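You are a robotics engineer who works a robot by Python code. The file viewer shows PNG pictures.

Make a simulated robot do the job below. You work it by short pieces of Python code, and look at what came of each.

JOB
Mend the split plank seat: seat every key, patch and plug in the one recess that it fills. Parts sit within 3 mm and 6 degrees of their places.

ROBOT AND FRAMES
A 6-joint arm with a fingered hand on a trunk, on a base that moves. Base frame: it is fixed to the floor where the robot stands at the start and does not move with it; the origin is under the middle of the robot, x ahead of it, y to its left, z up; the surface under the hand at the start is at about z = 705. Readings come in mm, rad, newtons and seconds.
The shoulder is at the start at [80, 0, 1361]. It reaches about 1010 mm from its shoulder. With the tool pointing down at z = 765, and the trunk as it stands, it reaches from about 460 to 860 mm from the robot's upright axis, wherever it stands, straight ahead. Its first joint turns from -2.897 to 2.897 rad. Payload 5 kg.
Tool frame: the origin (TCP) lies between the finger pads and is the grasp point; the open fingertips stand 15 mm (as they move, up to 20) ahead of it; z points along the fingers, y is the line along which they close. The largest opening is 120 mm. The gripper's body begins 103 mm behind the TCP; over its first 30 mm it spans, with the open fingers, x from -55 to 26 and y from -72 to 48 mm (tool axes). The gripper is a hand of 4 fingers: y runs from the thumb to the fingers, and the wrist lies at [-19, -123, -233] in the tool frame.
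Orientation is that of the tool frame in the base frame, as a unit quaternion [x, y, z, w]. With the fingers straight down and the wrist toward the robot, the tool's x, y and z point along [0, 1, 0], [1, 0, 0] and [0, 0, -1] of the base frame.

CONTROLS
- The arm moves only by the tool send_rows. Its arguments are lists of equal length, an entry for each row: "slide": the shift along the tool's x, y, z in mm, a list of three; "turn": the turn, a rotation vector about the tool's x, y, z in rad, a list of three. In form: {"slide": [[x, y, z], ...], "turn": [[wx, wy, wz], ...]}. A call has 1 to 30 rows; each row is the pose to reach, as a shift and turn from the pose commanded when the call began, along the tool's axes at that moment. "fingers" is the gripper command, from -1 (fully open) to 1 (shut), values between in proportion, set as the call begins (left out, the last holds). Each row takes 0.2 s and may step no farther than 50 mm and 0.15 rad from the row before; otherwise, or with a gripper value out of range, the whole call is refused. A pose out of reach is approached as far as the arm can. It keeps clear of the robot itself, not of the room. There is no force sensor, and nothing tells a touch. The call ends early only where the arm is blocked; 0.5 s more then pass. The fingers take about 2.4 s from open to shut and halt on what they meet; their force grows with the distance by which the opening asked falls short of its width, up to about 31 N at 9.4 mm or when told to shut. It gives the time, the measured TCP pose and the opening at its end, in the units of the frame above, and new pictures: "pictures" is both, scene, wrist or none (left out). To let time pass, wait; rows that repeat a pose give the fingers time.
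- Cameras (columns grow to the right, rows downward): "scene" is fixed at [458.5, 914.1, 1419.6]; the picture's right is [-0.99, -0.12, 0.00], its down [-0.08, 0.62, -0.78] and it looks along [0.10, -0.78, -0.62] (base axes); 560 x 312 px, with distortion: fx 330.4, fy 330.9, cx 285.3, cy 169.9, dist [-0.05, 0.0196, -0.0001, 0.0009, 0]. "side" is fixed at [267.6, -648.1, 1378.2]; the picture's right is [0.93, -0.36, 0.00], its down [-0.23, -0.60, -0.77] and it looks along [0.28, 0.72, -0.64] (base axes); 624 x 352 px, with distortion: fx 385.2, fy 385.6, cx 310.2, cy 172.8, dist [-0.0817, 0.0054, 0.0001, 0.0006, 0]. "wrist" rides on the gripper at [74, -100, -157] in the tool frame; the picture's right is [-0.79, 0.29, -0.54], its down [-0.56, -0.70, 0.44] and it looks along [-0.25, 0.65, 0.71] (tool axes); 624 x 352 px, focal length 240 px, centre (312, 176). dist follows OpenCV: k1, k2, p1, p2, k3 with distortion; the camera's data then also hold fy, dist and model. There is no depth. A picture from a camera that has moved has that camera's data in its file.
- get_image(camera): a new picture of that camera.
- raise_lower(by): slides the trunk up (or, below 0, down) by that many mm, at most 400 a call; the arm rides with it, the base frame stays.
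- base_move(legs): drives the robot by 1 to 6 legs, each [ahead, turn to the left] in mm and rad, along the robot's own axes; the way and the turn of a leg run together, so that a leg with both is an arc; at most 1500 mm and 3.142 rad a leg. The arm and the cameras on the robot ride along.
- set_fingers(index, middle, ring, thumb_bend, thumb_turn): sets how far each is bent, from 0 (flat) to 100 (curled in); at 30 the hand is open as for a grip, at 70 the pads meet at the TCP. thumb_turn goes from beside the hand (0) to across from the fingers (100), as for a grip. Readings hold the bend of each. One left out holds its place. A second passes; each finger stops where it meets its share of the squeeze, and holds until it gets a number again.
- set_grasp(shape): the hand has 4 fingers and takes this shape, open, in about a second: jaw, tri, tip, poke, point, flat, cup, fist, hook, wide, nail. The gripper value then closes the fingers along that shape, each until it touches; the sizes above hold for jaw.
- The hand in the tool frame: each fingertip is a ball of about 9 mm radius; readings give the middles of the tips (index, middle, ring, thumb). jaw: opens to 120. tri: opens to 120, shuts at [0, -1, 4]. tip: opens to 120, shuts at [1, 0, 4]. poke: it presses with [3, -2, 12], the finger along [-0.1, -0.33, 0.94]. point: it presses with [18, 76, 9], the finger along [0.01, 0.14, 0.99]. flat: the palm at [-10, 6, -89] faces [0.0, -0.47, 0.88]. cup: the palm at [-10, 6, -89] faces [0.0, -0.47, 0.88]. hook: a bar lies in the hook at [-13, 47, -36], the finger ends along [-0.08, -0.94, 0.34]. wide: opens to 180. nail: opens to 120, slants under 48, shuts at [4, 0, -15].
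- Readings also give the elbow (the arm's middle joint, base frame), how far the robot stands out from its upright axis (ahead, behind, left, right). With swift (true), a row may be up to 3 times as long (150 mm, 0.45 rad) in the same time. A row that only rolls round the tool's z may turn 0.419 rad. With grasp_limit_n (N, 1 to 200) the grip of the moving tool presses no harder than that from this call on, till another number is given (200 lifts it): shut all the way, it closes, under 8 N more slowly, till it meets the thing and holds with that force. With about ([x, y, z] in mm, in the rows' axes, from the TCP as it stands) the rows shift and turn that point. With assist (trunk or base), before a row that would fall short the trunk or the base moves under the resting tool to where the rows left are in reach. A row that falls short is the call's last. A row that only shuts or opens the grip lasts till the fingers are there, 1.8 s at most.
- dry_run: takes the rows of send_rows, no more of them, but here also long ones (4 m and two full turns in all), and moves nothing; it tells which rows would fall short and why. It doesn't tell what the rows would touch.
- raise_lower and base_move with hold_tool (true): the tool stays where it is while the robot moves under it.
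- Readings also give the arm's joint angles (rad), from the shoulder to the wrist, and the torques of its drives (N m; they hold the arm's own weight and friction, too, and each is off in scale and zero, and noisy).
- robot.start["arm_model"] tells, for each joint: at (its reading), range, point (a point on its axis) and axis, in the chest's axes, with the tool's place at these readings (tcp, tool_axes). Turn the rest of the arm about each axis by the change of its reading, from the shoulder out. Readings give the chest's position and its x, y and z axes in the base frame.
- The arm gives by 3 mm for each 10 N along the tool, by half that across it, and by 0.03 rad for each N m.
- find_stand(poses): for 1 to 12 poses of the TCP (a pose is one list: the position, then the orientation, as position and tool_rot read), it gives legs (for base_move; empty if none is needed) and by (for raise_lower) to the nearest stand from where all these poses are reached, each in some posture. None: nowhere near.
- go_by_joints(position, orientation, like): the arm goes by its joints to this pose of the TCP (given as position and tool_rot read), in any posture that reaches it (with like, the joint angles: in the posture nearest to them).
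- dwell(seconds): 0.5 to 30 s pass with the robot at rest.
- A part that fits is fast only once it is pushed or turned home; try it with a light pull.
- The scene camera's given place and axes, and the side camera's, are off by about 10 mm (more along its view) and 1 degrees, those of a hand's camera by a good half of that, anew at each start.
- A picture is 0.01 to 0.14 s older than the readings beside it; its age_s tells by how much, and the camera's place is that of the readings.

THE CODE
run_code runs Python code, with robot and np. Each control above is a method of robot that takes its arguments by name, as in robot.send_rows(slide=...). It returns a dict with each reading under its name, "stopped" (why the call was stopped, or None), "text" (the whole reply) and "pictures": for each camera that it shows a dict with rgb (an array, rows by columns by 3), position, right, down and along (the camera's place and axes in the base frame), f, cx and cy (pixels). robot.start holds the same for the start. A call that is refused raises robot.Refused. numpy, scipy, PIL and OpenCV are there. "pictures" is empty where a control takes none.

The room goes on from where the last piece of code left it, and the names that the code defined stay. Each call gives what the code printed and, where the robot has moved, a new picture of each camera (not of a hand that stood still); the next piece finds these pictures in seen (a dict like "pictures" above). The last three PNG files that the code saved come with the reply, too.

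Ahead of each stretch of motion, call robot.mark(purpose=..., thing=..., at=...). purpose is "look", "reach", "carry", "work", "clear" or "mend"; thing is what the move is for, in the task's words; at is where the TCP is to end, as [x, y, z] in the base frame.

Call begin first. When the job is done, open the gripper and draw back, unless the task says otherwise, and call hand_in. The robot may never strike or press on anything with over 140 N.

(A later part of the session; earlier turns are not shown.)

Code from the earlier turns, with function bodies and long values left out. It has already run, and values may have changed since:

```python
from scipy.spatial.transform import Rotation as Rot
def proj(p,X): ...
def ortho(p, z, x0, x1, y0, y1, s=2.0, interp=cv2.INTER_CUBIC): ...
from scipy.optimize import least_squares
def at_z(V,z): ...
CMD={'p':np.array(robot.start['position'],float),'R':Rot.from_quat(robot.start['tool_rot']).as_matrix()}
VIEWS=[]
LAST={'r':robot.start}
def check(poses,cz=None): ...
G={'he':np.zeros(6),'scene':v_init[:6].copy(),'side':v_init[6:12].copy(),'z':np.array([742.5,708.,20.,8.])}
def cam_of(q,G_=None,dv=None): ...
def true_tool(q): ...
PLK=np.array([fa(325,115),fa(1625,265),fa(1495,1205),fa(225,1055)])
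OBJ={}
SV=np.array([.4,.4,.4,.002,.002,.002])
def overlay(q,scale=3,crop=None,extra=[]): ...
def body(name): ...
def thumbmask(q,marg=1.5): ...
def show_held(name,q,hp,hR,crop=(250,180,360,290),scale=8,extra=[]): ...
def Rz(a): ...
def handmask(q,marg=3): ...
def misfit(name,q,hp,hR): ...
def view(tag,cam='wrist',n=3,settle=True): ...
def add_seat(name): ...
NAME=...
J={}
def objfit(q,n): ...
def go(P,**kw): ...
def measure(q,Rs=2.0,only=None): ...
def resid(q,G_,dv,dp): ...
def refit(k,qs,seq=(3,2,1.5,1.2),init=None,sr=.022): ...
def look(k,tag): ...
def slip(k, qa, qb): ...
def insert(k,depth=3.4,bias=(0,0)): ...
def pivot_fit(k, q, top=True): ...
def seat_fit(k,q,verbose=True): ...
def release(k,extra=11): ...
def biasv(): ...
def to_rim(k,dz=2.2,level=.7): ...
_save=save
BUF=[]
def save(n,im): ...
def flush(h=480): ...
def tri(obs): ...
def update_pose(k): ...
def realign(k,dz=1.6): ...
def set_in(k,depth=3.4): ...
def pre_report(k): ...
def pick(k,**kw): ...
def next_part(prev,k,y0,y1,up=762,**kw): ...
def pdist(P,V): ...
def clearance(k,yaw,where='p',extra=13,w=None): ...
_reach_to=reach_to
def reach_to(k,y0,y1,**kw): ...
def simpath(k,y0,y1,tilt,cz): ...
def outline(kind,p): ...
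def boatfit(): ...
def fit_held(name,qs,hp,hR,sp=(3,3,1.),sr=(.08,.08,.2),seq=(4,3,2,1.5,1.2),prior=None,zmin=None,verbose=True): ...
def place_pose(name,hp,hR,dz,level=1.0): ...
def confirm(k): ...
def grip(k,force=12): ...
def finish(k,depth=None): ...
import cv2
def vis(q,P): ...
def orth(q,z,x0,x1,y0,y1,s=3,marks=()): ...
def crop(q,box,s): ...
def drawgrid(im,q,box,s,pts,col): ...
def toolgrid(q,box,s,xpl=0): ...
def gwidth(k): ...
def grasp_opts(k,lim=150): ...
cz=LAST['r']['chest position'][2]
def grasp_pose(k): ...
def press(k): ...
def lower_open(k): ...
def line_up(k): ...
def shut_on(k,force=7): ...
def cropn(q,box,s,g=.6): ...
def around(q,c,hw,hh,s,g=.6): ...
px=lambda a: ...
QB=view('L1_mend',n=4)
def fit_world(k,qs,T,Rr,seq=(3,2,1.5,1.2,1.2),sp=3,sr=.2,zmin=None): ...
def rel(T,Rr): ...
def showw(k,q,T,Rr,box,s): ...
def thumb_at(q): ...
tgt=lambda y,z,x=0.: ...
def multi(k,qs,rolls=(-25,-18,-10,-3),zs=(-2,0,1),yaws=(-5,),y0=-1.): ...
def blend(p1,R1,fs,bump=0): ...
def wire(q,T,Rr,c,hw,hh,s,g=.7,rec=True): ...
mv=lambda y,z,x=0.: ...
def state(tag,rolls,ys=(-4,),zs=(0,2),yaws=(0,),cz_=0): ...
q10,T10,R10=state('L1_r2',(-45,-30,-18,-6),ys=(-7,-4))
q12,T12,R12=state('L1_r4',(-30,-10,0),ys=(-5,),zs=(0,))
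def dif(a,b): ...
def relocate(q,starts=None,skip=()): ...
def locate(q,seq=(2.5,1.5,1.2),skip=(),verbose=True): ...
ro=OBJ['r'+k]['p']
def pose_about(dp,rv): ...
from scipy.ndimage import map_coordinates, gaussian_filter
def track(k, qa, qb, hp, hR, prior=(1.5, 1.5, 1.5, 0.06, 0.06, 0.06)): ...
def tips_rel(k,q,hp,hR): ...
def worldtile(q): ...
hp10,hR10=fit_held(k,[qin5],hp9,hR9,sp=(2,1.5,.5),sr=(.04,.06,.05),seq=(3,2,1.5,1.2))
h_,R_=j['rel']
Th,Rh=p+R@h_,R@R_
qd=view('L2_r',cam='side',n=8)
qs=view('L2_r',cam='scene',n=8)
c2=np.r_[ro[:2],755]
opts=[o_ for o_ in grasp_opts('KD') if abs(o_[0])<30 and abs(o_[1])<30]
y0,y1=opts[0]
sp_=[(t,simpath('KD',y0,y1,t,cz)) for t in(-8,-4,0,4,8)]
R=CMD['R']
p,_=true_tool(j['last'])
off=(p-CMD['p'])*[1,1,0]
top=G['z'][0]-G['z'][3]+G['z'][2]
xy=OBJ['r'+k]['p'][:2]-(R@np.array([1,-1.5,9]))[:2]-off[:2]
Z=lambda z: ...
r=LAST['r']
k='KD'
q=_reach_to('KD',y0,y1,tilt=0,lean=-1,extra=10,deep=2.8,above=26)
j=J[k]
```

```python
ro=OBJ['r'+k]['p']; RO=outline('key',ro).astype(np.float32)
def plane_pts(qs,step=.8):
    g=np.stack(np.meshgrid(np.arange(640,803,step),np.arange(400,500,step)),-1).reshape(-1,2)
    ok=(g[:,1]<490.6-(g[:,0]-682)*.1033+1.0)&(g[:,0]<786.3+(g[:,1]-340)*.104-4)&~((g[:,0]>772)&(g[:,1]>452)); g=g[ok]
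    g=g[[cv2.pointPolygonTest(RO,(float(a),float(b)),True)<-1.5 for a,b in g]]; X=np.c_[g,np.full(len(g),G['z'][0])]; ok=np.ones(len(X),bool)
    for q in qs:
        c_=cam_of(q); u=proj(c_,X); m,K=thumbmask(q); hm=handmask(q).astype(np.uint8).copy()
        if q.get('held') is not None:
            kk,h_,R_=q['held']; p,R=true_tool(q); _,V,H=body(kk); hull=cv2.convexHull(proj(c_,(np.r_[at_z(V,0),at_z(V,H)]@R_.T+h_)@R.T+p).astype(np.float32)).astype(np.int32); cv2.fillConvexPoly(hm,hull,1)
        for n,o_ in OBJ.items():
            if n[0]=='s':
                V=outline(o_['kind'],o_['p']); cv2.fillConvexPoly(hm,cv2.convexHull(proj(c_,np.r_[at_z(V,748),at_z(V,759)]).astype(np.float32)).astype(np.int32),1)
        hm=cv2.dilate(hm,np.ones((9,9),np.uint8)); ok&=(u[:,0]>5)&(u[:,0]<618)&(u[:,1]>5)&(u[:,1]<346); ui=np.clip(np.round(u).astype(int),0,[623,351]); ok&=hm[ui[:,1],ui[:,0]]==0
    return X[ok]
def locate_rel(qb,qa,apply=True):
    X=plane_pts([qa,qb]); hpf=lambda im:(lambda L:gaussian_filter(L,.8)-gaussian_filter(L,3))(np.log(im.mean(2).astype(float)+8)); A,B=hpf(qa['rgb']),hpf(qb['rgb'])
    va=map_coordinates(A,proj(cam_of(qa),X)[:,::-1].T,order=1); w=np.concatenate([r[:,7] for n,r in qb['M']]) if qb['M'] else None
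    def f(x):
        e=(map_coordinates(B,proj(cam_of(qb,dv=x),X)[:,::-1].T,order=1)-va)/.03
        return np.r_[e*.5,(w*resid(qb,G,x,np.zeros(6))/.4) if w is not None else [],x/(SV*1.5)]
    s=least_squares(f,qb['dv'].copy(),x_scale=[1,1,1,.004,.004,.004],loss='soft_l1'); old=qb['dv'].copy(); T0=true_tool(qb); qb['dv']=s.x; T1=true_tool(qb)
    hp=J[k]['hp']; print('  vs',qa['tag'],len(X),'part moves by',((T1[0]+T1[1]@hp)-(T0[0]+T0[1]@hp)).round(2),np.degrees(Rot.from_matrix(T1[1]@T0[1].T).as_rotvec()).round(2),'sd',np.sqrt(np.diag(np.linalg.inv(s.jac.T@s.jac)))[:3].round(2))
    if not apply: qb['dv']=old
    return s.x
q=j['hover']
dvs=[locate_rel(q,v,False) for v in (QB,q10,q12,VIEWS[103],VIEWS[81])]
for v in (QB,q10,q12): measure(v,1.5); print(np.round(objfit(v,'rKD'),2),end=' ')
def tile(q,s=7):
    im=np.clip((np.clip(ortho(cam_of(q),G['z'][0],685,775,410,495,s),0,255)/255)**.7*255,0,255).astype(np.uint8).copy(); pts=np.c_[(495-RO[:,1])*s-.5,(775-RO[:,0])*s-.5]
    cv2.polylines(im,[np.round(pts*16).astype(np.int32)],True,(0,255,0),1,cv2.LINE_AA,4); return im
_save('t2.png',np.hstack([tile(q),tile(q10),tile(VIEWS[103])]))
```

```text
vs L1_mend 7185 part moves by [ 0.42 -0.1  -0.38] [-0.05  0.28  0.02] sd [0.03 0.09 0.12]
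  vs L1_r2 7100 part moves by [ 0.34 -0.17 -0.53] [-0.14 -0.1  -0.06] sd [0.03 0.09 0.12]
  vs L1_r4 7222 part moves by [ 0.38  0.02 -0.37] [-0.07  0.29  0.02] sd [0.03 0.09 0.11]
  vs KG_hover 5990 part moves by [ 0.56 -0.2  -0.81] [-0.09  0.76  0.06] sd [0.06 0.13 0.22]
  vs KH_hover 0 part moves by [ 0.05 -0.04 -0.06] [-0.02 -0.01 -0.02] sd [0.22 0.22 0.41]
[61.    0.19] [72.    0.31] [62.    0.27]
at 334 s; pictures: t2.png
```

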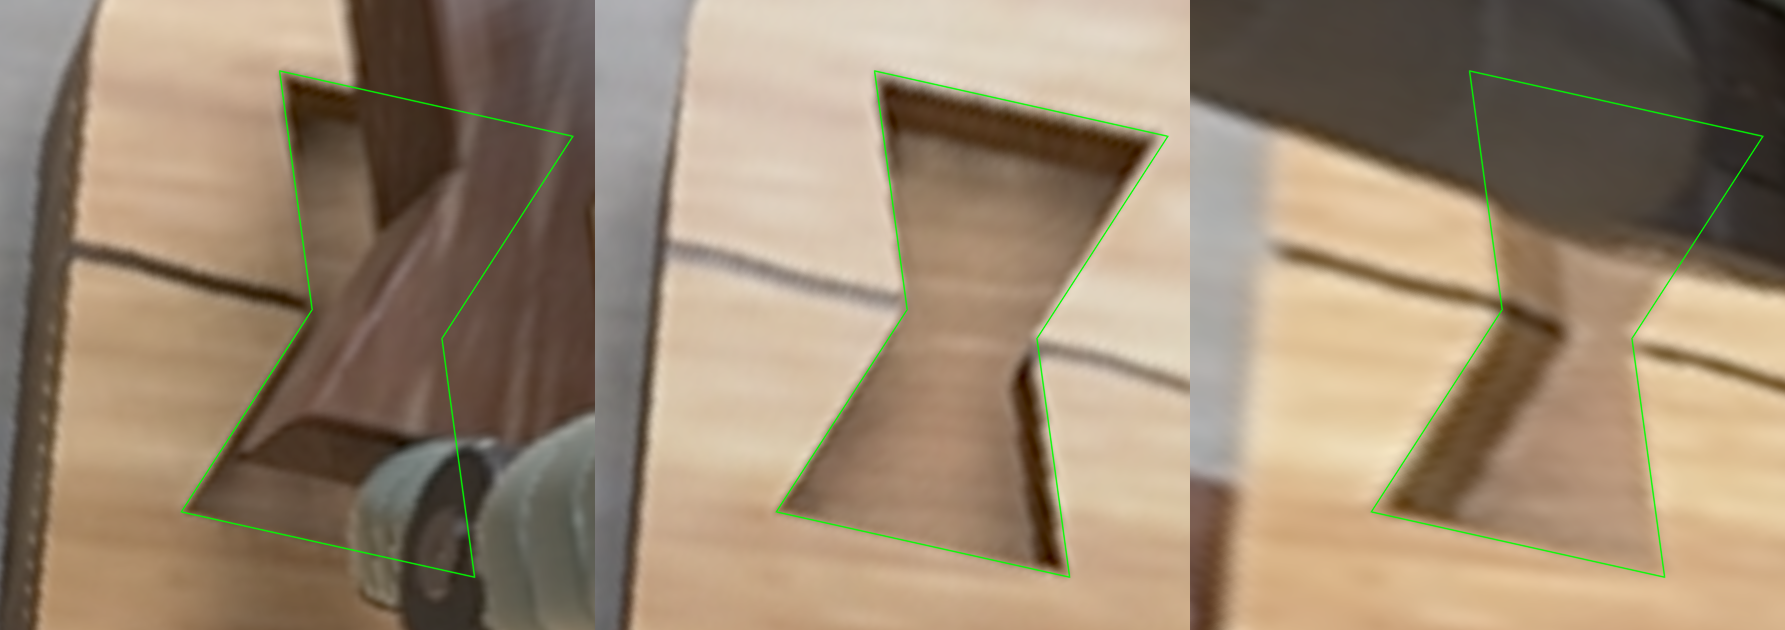

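```python
q['dv']=np.mean(dvs[:3],0); misfit(k,q,j['hp'],j['hR']); qh=q
BIAS=np.array([-.4,.2,0]); d,a=to_rim(k,dz=1.8); BUF.clear(); qr=j['last']
qr['dv']=np.mean([locate_rel(qr,v,False) for v in (qh,qh,q12)],0); d,a=misfit(k,qr,j['hp'],j['hR']); print(biasv())
_save('t2.png',np.hstack([show_held(k,qr,j['hp'],j['hR'],(245,180,350,295),6)[:,:630],cv2.resize(dif(qh,qr),(776,690))]))
```

```text
part - recess [ 2.51  0.02 17.14] turn deg 0.08 lean deg (x,y) [0.9 0.5]
  cam KD_rim n 87 rms 0.2 dv [ 0.45 -0.04  0.36] sd [0.42 0.35 0.39] true-cmd [1.78 0.28 0.08] [ 0.16 -0.12 -0.02]
part - recess [-0.27 -0.26  1.83] turn deg -0.15 lean deg (x,y) [-0.  -0.6]
  slip px [-0.01, -0.01, 0.01] torque 31.85 10.52
  vs KD_hover 6003 part moves by [ 0.81 -0.1  -0.76] [-0.21  0.1  -0.15] sd [0.02 0.05 0.1 ]
  vs KD_hover 6003 part moves by [ 0.81 -0.1  -0.76] [-0.21  0.1  -0.15] sd [0.02 0.05 0.1 ]
  vs L1_r4 6290 part moves by [ 0.49  0.24 -0.14] [-0.06  0.23 -0.08] sd [0.03 0.06 0.11]
part - recess [ 0.43 -0.25  1.27] turn deg -0.28 lean deg (x,y) [ 0.1 -0.5]
[ 0.107 -0.434  0.   ]
at 335 s; pictures: scene, wrist, side, t2.png
```

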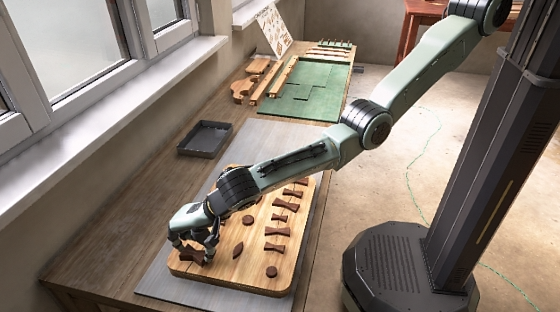

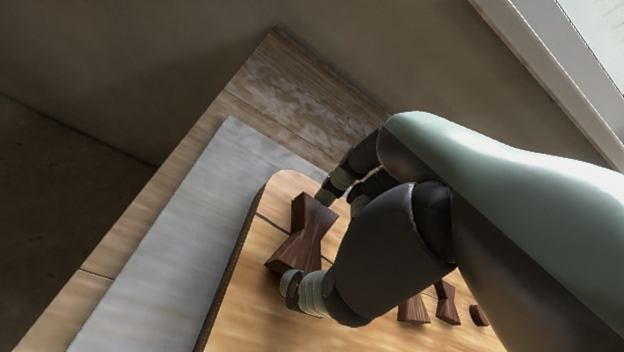

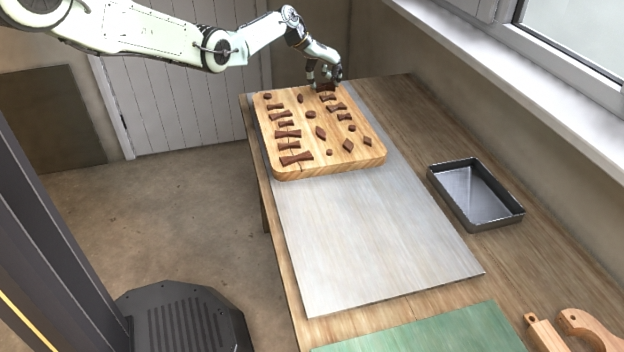

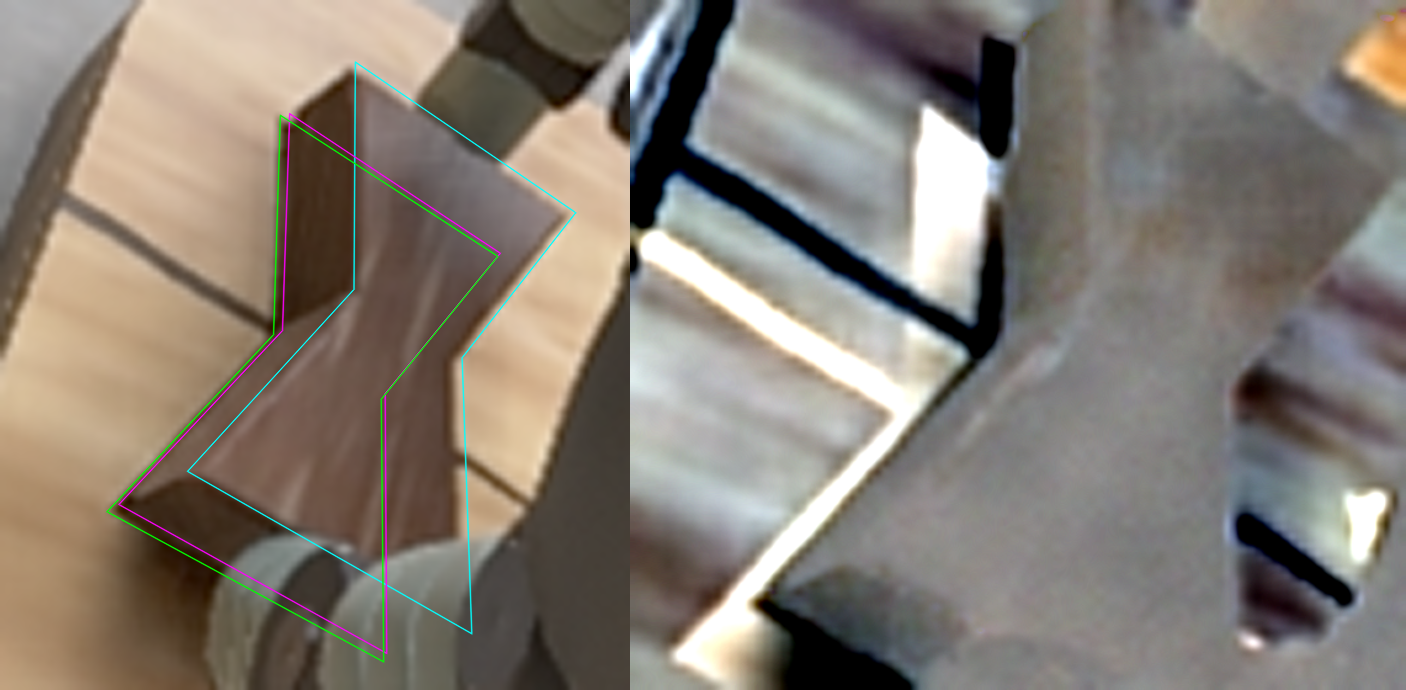

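```python
d,a=insert(k,3.6,(0.0,-.35)); BUF.clear(); q=j['last']; q['dv']=locate_rel(q,qr,False); misfit(k,q,j['hp'],j['hR'])
h2,R2_=track(k,qr,q,j['hp'],j['hR']); misfit(k,q,h2,R2_); print(LAST['r']['fingertips'])
box=(250,185,345,290)
_save('t2.png',np.hstack([cropn(qr,box,7),cropn(q,box,7),dif(qr,q)])[:,:1995])
```

```text
part - recess [ 0.43 -0.25  1.27] turn deg -0.28 lean deg (x,y) [ 0.1 -0.5]
  cam KD_in n 86 rms 0.18 dv [-0.03  0.16 -0.25] sd [0.42 0.35 0.38] true-cmd [2.1  0.   0.33] [-0.02 -0.1   0.18]
part - recess [-0.39 -0.7  -2.8 ] turn deg 0.32 lean deg (x,y) [-0.  -0.5]
  slip px [0.01, -0.01, 0.02] torque 31.24 10.33
  vs KD_rim 5998 part moves by [ 1.07  0.27 -0.49] [-0.17  0.38 -0.17] sd [0.02 0.05 0.09]
part - recess [ 0.68 -0.43 -3.28] turn deg 0.15 lean deg (x,y) [ 0.4 -0.3]
  moved in hand (base axes) [ 1.36 -1.73 -1.76] [-1.9 -1.   0.3] sd [0.06 0.06 0.08] [0.1 0.1 0. ] cost 4137 of 12873
part - recess [ 2.04 -2.15 -5.05] turn deg 0.49 lean deg (x,y) [-0.7  1.6]
[[-0.3, 38.1, 4.9], [-12.1, -3.1, -68.6], [-33.1, -3.4, -77.2], [-0.2, -39.7, 3.6]]
at 336 s; pictures: scene, wrist, side, t2.png
```

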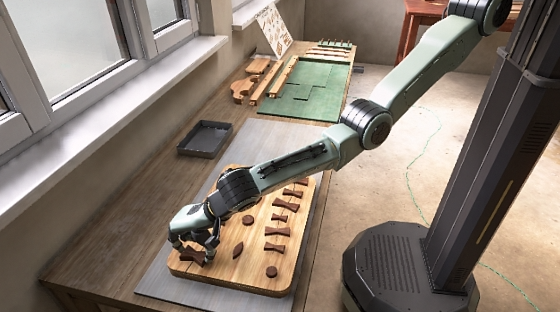

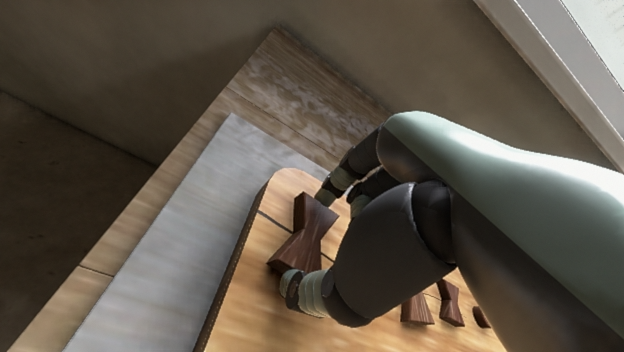

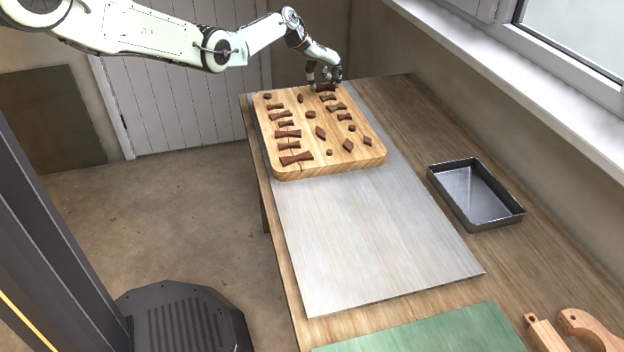

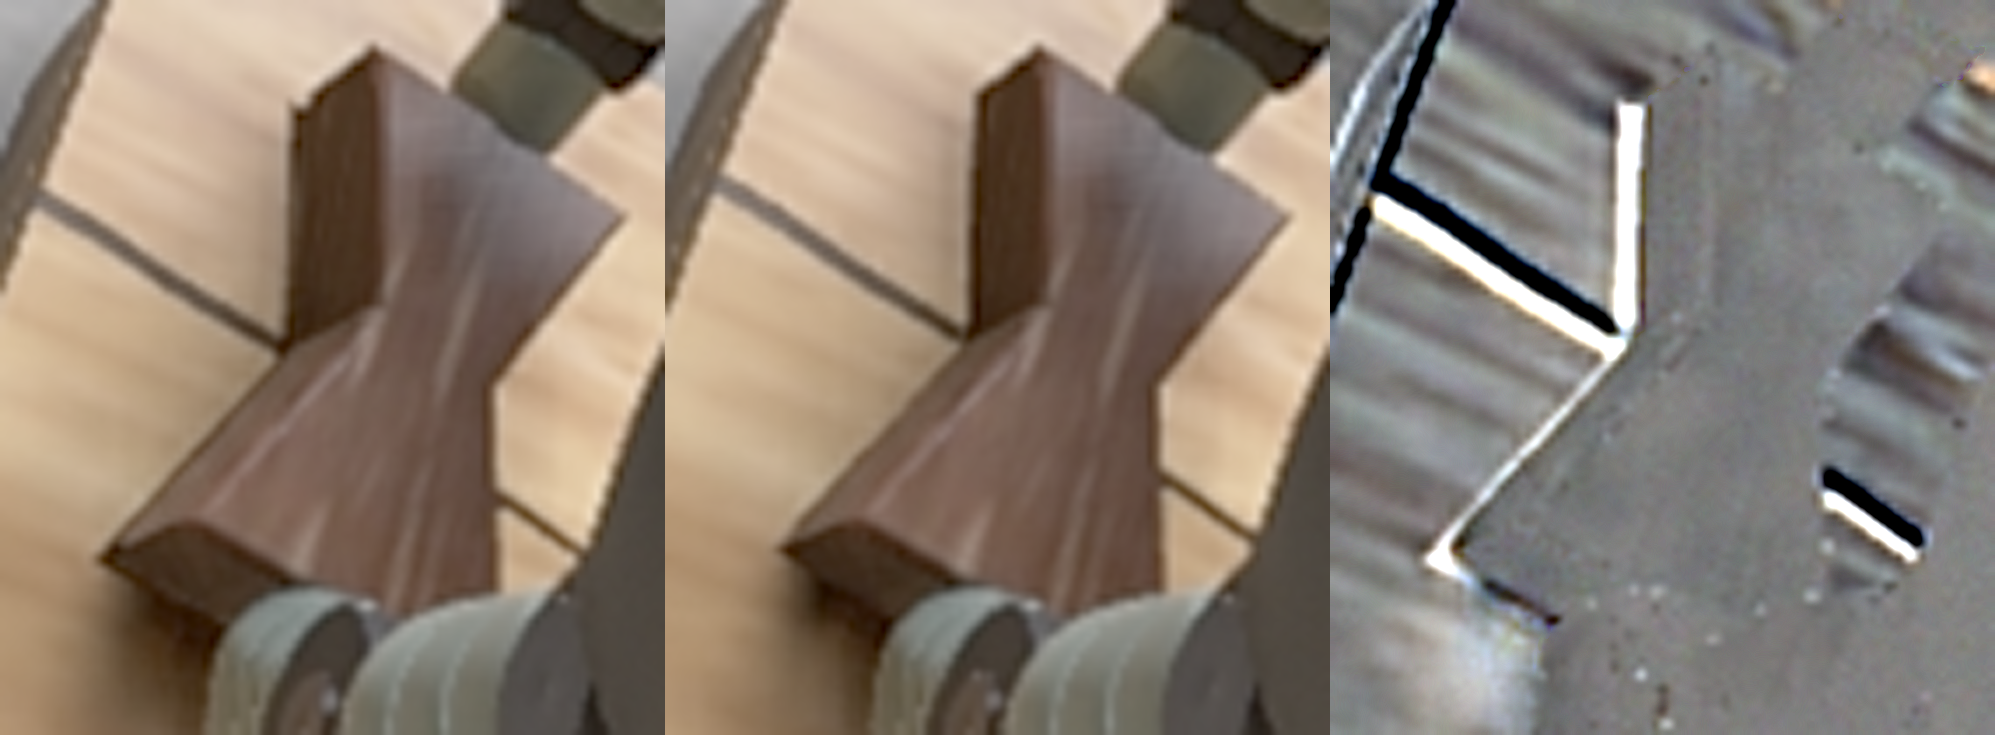

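```python
ok=release(k,extra=9); print(ok,LAST['r']['width']); flush(600)
```

```text
cam KD_rel n 86 rms 0.16 dv [ 0.03  0.17 -0.28] sd [0.42 0.35 0.38] true-cmd [2.29 0.1  0.31] [ 0.02 -0.13  0.18]
part - recess [-0.37 -0.35 -8.71] turn deg 0.05 lean deg (x,y) [-0.1 -0.6]
  score 0.53 at depth 6.5 SEATED
True 74.7
at 337 s; pictures: scene, wrist, side, s.png
```

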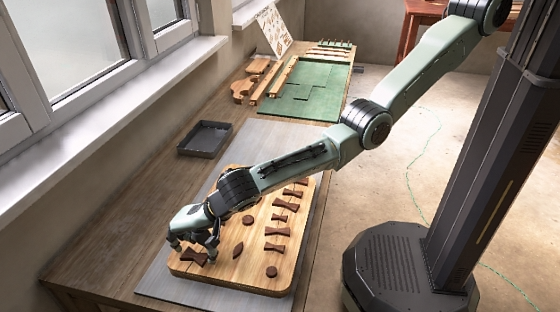

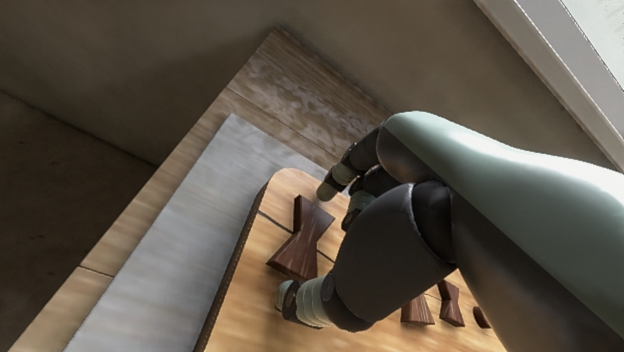

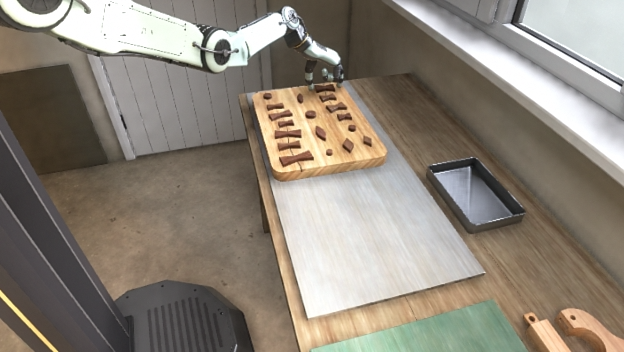

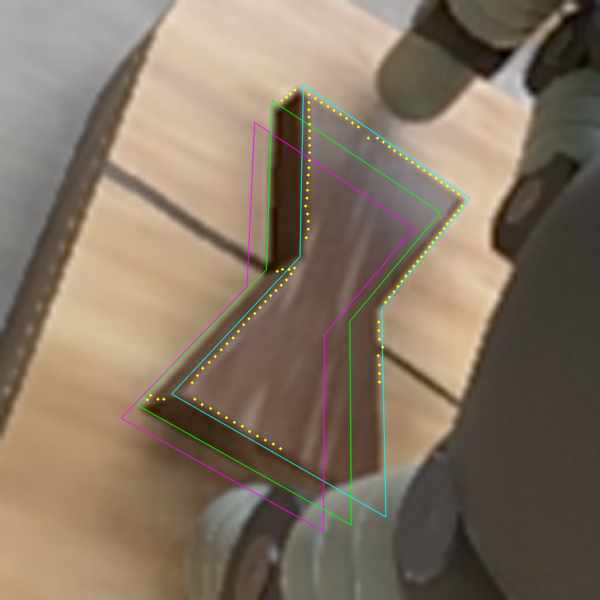

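```python
press('KD')
hm=cv2.dilate(handmask(J['KD']['last']).astype(np.uint8),np.ones((15,15),np.uint8))
C=np.array([[*OBJ[n]['p'][:2],757] for n in OBJ if n[0]=='s']); print(len(C)); best=[]
qq=dict(J['KD']['last']); Rc=CMD['R'].copy(); c0=cam_of(qq); pt,Rt=true_tool(qq)
for x in (520,560,600):
  for y in (0,60,120,180,240,300):
    for z in (900,950,1000):
        c_=dict(c0); c_['position']=c0['position']+np.array([x,y,z])-pt; u=proj(c_,C); ok=(u[:,0]>20)&(u[:,0]<604)&(u[:,1]>20)&(u[:,1]<332); ui=np.clip(np.round(u).astype(int),0,[623,351]); ok&=hm[ui[:,1],ui[:,0]]==0
        best.append((int(ok.sum()),-np.linalg.norm(np.array([x,y,z])-pt),x,y,z))
best.sort(reverse=True); print(best[:6])
for b in best:
    pe=np.array(b[2:],float); p0=CMD['p'].copy(); t=np.linspace(0,1,200)[:,None]; B=(1-t)**2*(p0+[0,0,20])+2*t*(1-t)*(p0+[0,0,110])+t*t*pe; B=np.r_[[p0],B]
    s=np.r_[0,np.cumsum(np.linalg.norm(np.diff(B,axis=0),axis=1))]
    for n in range(3,30):
        i=np.arange(n); st=np.minimum(np.minimum(10+13*i,8+13*(n-1-i)),46)
        if st.sum()>=s[-1]: break
    P=[(np.array([np.interp(x,s,B[:,a]) for a in range(3)]),Rc) for x in np.cumsum(st)/st.sum()*s[-1]]
    if check(P)[0]>.1: break
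print(b,len(P),check(P))
robot.mark(purpose='clear',thing='the mended plank seat',at=pe.tolist())
go(P,fingers=-1); print(LAST['r']['position'],LAST['r']['width'],LAST['r']['stopped'])
```

```text
pressed at 15.3 over its top, gave 5.6 None 21.9
18
[(16, np.float64(-424.42511849187895), 520, 120, 950), (16, np.float64(-448.42291134785313), 520, 120, 1000), (15, np.float64(-431.2393500013952), 560, 120, 1000), (14, np.float64(-359.6952990324634), 520, 180, 900), (14, np.float64(-381.217961750089), 520, 180, 950), (14, np.float64(-388.79021353896326), 560, 180, 1000)]
(13, np.float64(-386.10170235308175), 560, 120, 900) 13 (np.float64(0.112), np.float64(0.24), array([-0.35,  0.26,  0.  ,  2.26, -0.36, -1.89,  0.35]))
[560.3, 120.2, 900.2] 111.3 None
at 342 s; pictures: scene, wrist, side
```

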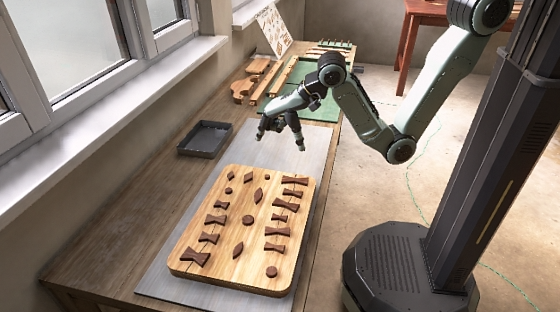

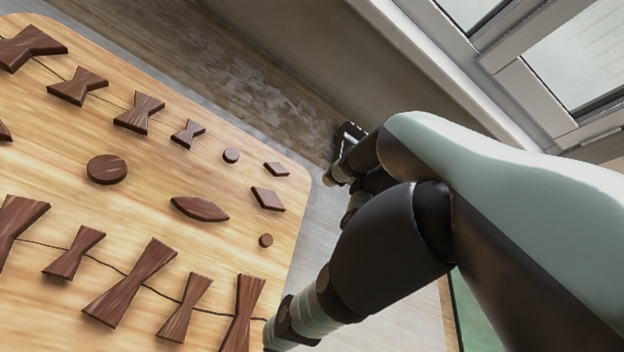

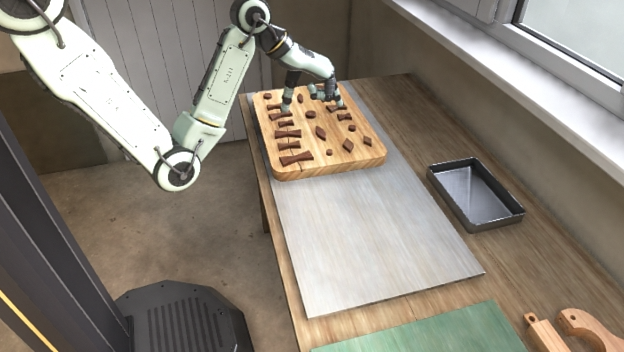

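```python
qf=view('final',n=8); locate(qf); qs=view('final',cam='scene',n=14); qd=view('final',cam='side',n=14)
for n in NAME:
    ro=OBJ['r'+n]['p']; T=np.r_[ro[:2],G['z'][0]-G['z'][3]]
    try:
        T2,R2,m,e=fit_world(n,[qf,qs,qd],T,Rz(ro[2]),seq=(2,1.5,1.2),sp=np.array([.5,.5,3]),sr=np.array([.04,.04,.05 if OBJ['r'+n]['kind']!='circ' else .001]),zmin=G['z'][0]+1.5)
        a=np.degrees(Rot.from_matrix(R2@Rz(ro[2]).T).as_rotvec())
        print(f"{NAME[n]:22s} off {np.hypot(*(T2-T)[:2]):.1f} depth {G['z'][0]-T2[2]:.1f} lean {np.hypot(*a[:2]):.1f} turn {a[2]:.1f} pts",[len(v['HM']) for v in(qf,qs,qd)],round(e,2))
    except Exception as ex: print(n,ex)
a=np.clip(overlay(qs,6,(155,155,330,305)),0,255).astype(np.uint8); b=np.clip(overlay(qf,3,(0,0,330,352)),0,255).astype(np.uint8)
_save('f1.png',np.hstack([a,cv2.resize(b,(int(b.shape[1]*a.shape[0]/b.shape[0]),a.shape[0]),interpolation=cv2.INTER_AREA)]))
def d2(a,b): return np.clip(128+2*(b['rgb']*a['rgb'].mean()/b['rgb'].mean()-a['rgb']),0,255)
_save('f2.png',np.hstack([cv2.resize(d2(VIEWS[0],qs).astype(np.uint8),(896,500)),cv2.resize(d2(VIEWS[1],qd).astype(np.uint8),(886,500))]))
```

```text
cam final n 821 rms 0.27 dv [0.96 0.54 0.15] sd [0.09 0.13 0.13] true-cmd [2.37 0.38 0.72] [ 0.25 -0.03  0.12]
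short slim key         off 0.4 depth 7.6 lean 0.7 turn -0.6 pts [77, 78, 78] 0.2
smallest key           off 1.0 depth 7.2 lean 0.4 turn 0.4 pts [84, 94, 94] 0.31
long slim key          off 0.3 depth 7.4 lean 2.4 turn 0.3 pts [51, 129, 51] 0.29
broadest key           off 0.9 depth 7.7 lean 0.4 turn 0.1 pts [101, 147, 0] 0.21
second longest key     off 0.6 depth 7.6 lean 2.6 turn -0.0 pts [121, 127, 138] 0.24
slim key               off 0.8 depth 7.9 lean 1.9 turn 0.9 pts [0, 91, 36] 0.16
broad key              off 0.7 depth 7.2 lean 1.5 turn -0.1 pts [127, 109, 44] 0.21
short broad key        off 0.9 depth 7.5 lean 1.8 turn 0.6 pts [113, 114, 3] 0.27
longest key            off 0.4 depth 8.3 lean 0.9 turn 0.3 pts [116, 141, 141] 0.3
middling slim key      off 0.7 depth 8.0 lean 0.5 turn 0.3 pts [69, 103, 103] 0.24
small diamond patch    off 0.6 depth 7.9 lean 1.1 turn 0.6 pts [71, 60, 60] 0.22
large diamond patch    off 0.5 depth 8.1 lean 1.3 turn -0.6 pts [92, 74, 84] 0.31
small boat patch       off 0.9 depth 7.9 lean 1.8 turn 0.6 pts [13, 73, 37] 0.21
large boat patch       off 0.9 depth 7.8 lean 1.5 turn -0.7 pts [105, 79, 90] 0.29
smallest plug          off 0.2 depth 8.5 lean 1.0 turn 0.0 pts [52, 48, 46] 0.35
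second plug            off 0.5 depth 8.4 lean 1.2 turn -0.0 pts [52, 49, 45] 0.41
third plug             off 0.8 depth 8.3 lean 1.6 turn -0.0 pts [0, 51, 49] 0.14
largest plug           off 0.8 depth 7.7 lean 0.6 turn -0.0 pts [78, 68, 70] 0.24
at 349 s; pictures: f1.png, f2.png
```

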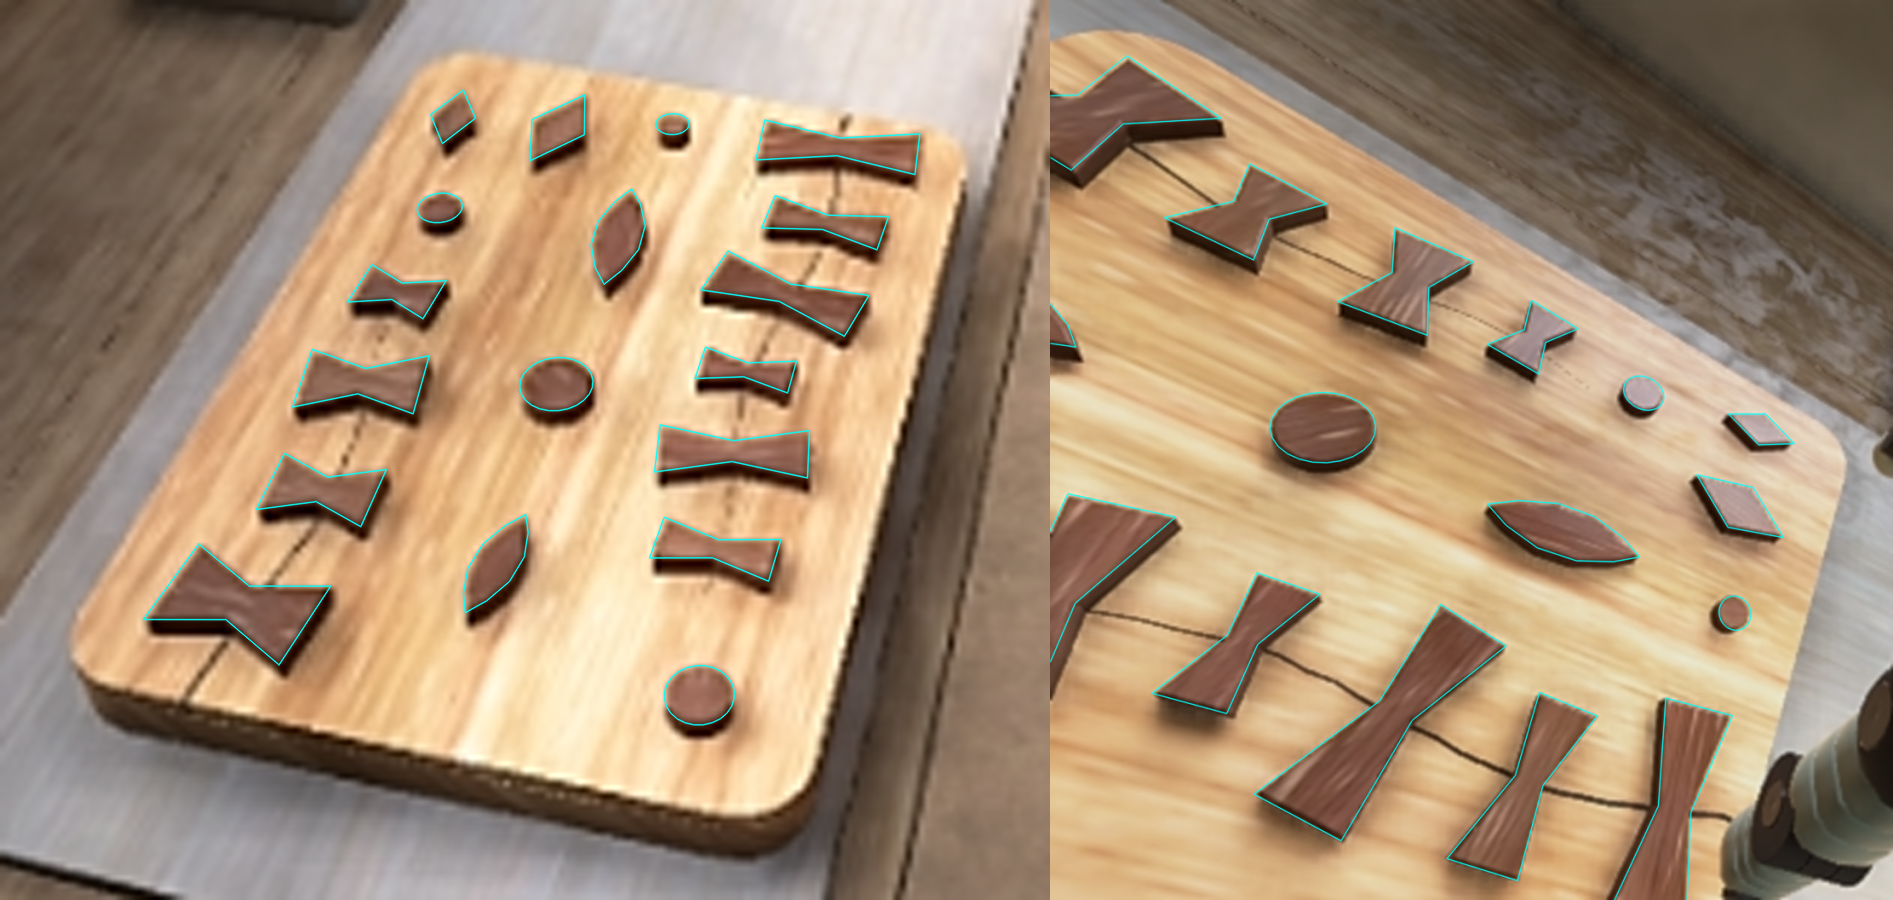

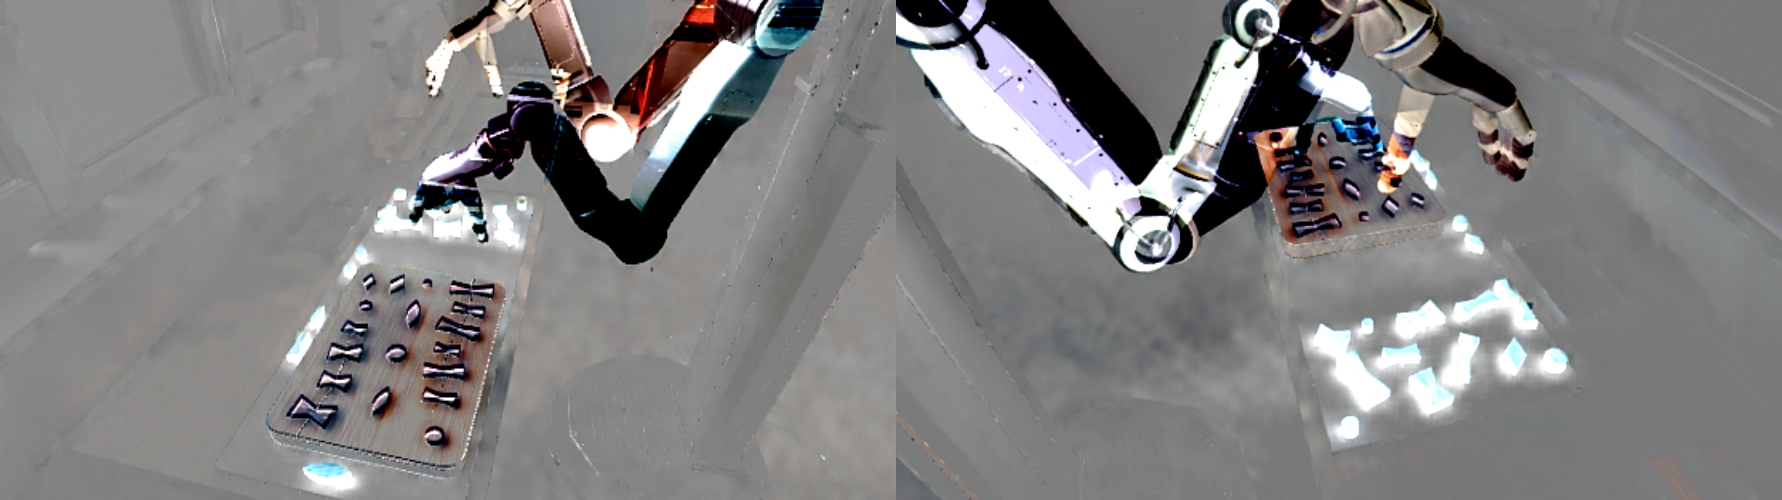

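```python
g=np.stack(np.meshgrid(np.arange(430,810,1.5),np.arange(30,520,1.5)),-1).reshape(-1,2); P_=PLK.astype(np.float32)
ok=np.array([cv2.pointPolygonTest(P_,(float(a),float(b)),True)>-6 for a,b in g]); g=g[ok]
for n in NAME:
    g=g[np.linalg.norm(g-OBJ['r'+n]['p'][:2],axis=1)>OBJ['r'+n]['p'][3]/2+16]
X=np.c_[g,np.full(len(g),748.)]; hpf=lambda im:(lambda L:gaussian_filter(L,.8)-gaussian_filter(L,2.5))(np.log(im.mean(2).astype(float)+8))
A,B=hpf(VIEWS[0]['rgb']),hpf(qs['rgb']); cs=cam_of(qs); va=map_coordinates(A,proj(cs,X)[:,::-1].T,order=3); c0=np.array([620,275,748.])
f=lambda x:(map_coordinates(B,proj(cs,(X-c0)@Rz(x[2]).T+c0+[x[0],x[1],0])[:,::-1].T,order=3)-va)/.02
s=least_squares(f,np.zeros(3),x_scale=[1,1,.005],loss='soft_l1'); print('plank shift mm',s.x[:2].round(2),'turn deg',round(np.degrees(s.x[2]),2))
```

```text
plank shift mm [-0.58 -0.85] turn deg 0.09
at 349 s; pictures: none, as the robot has not moved
```

Request:
hand_in()

```text
Handed in.
```

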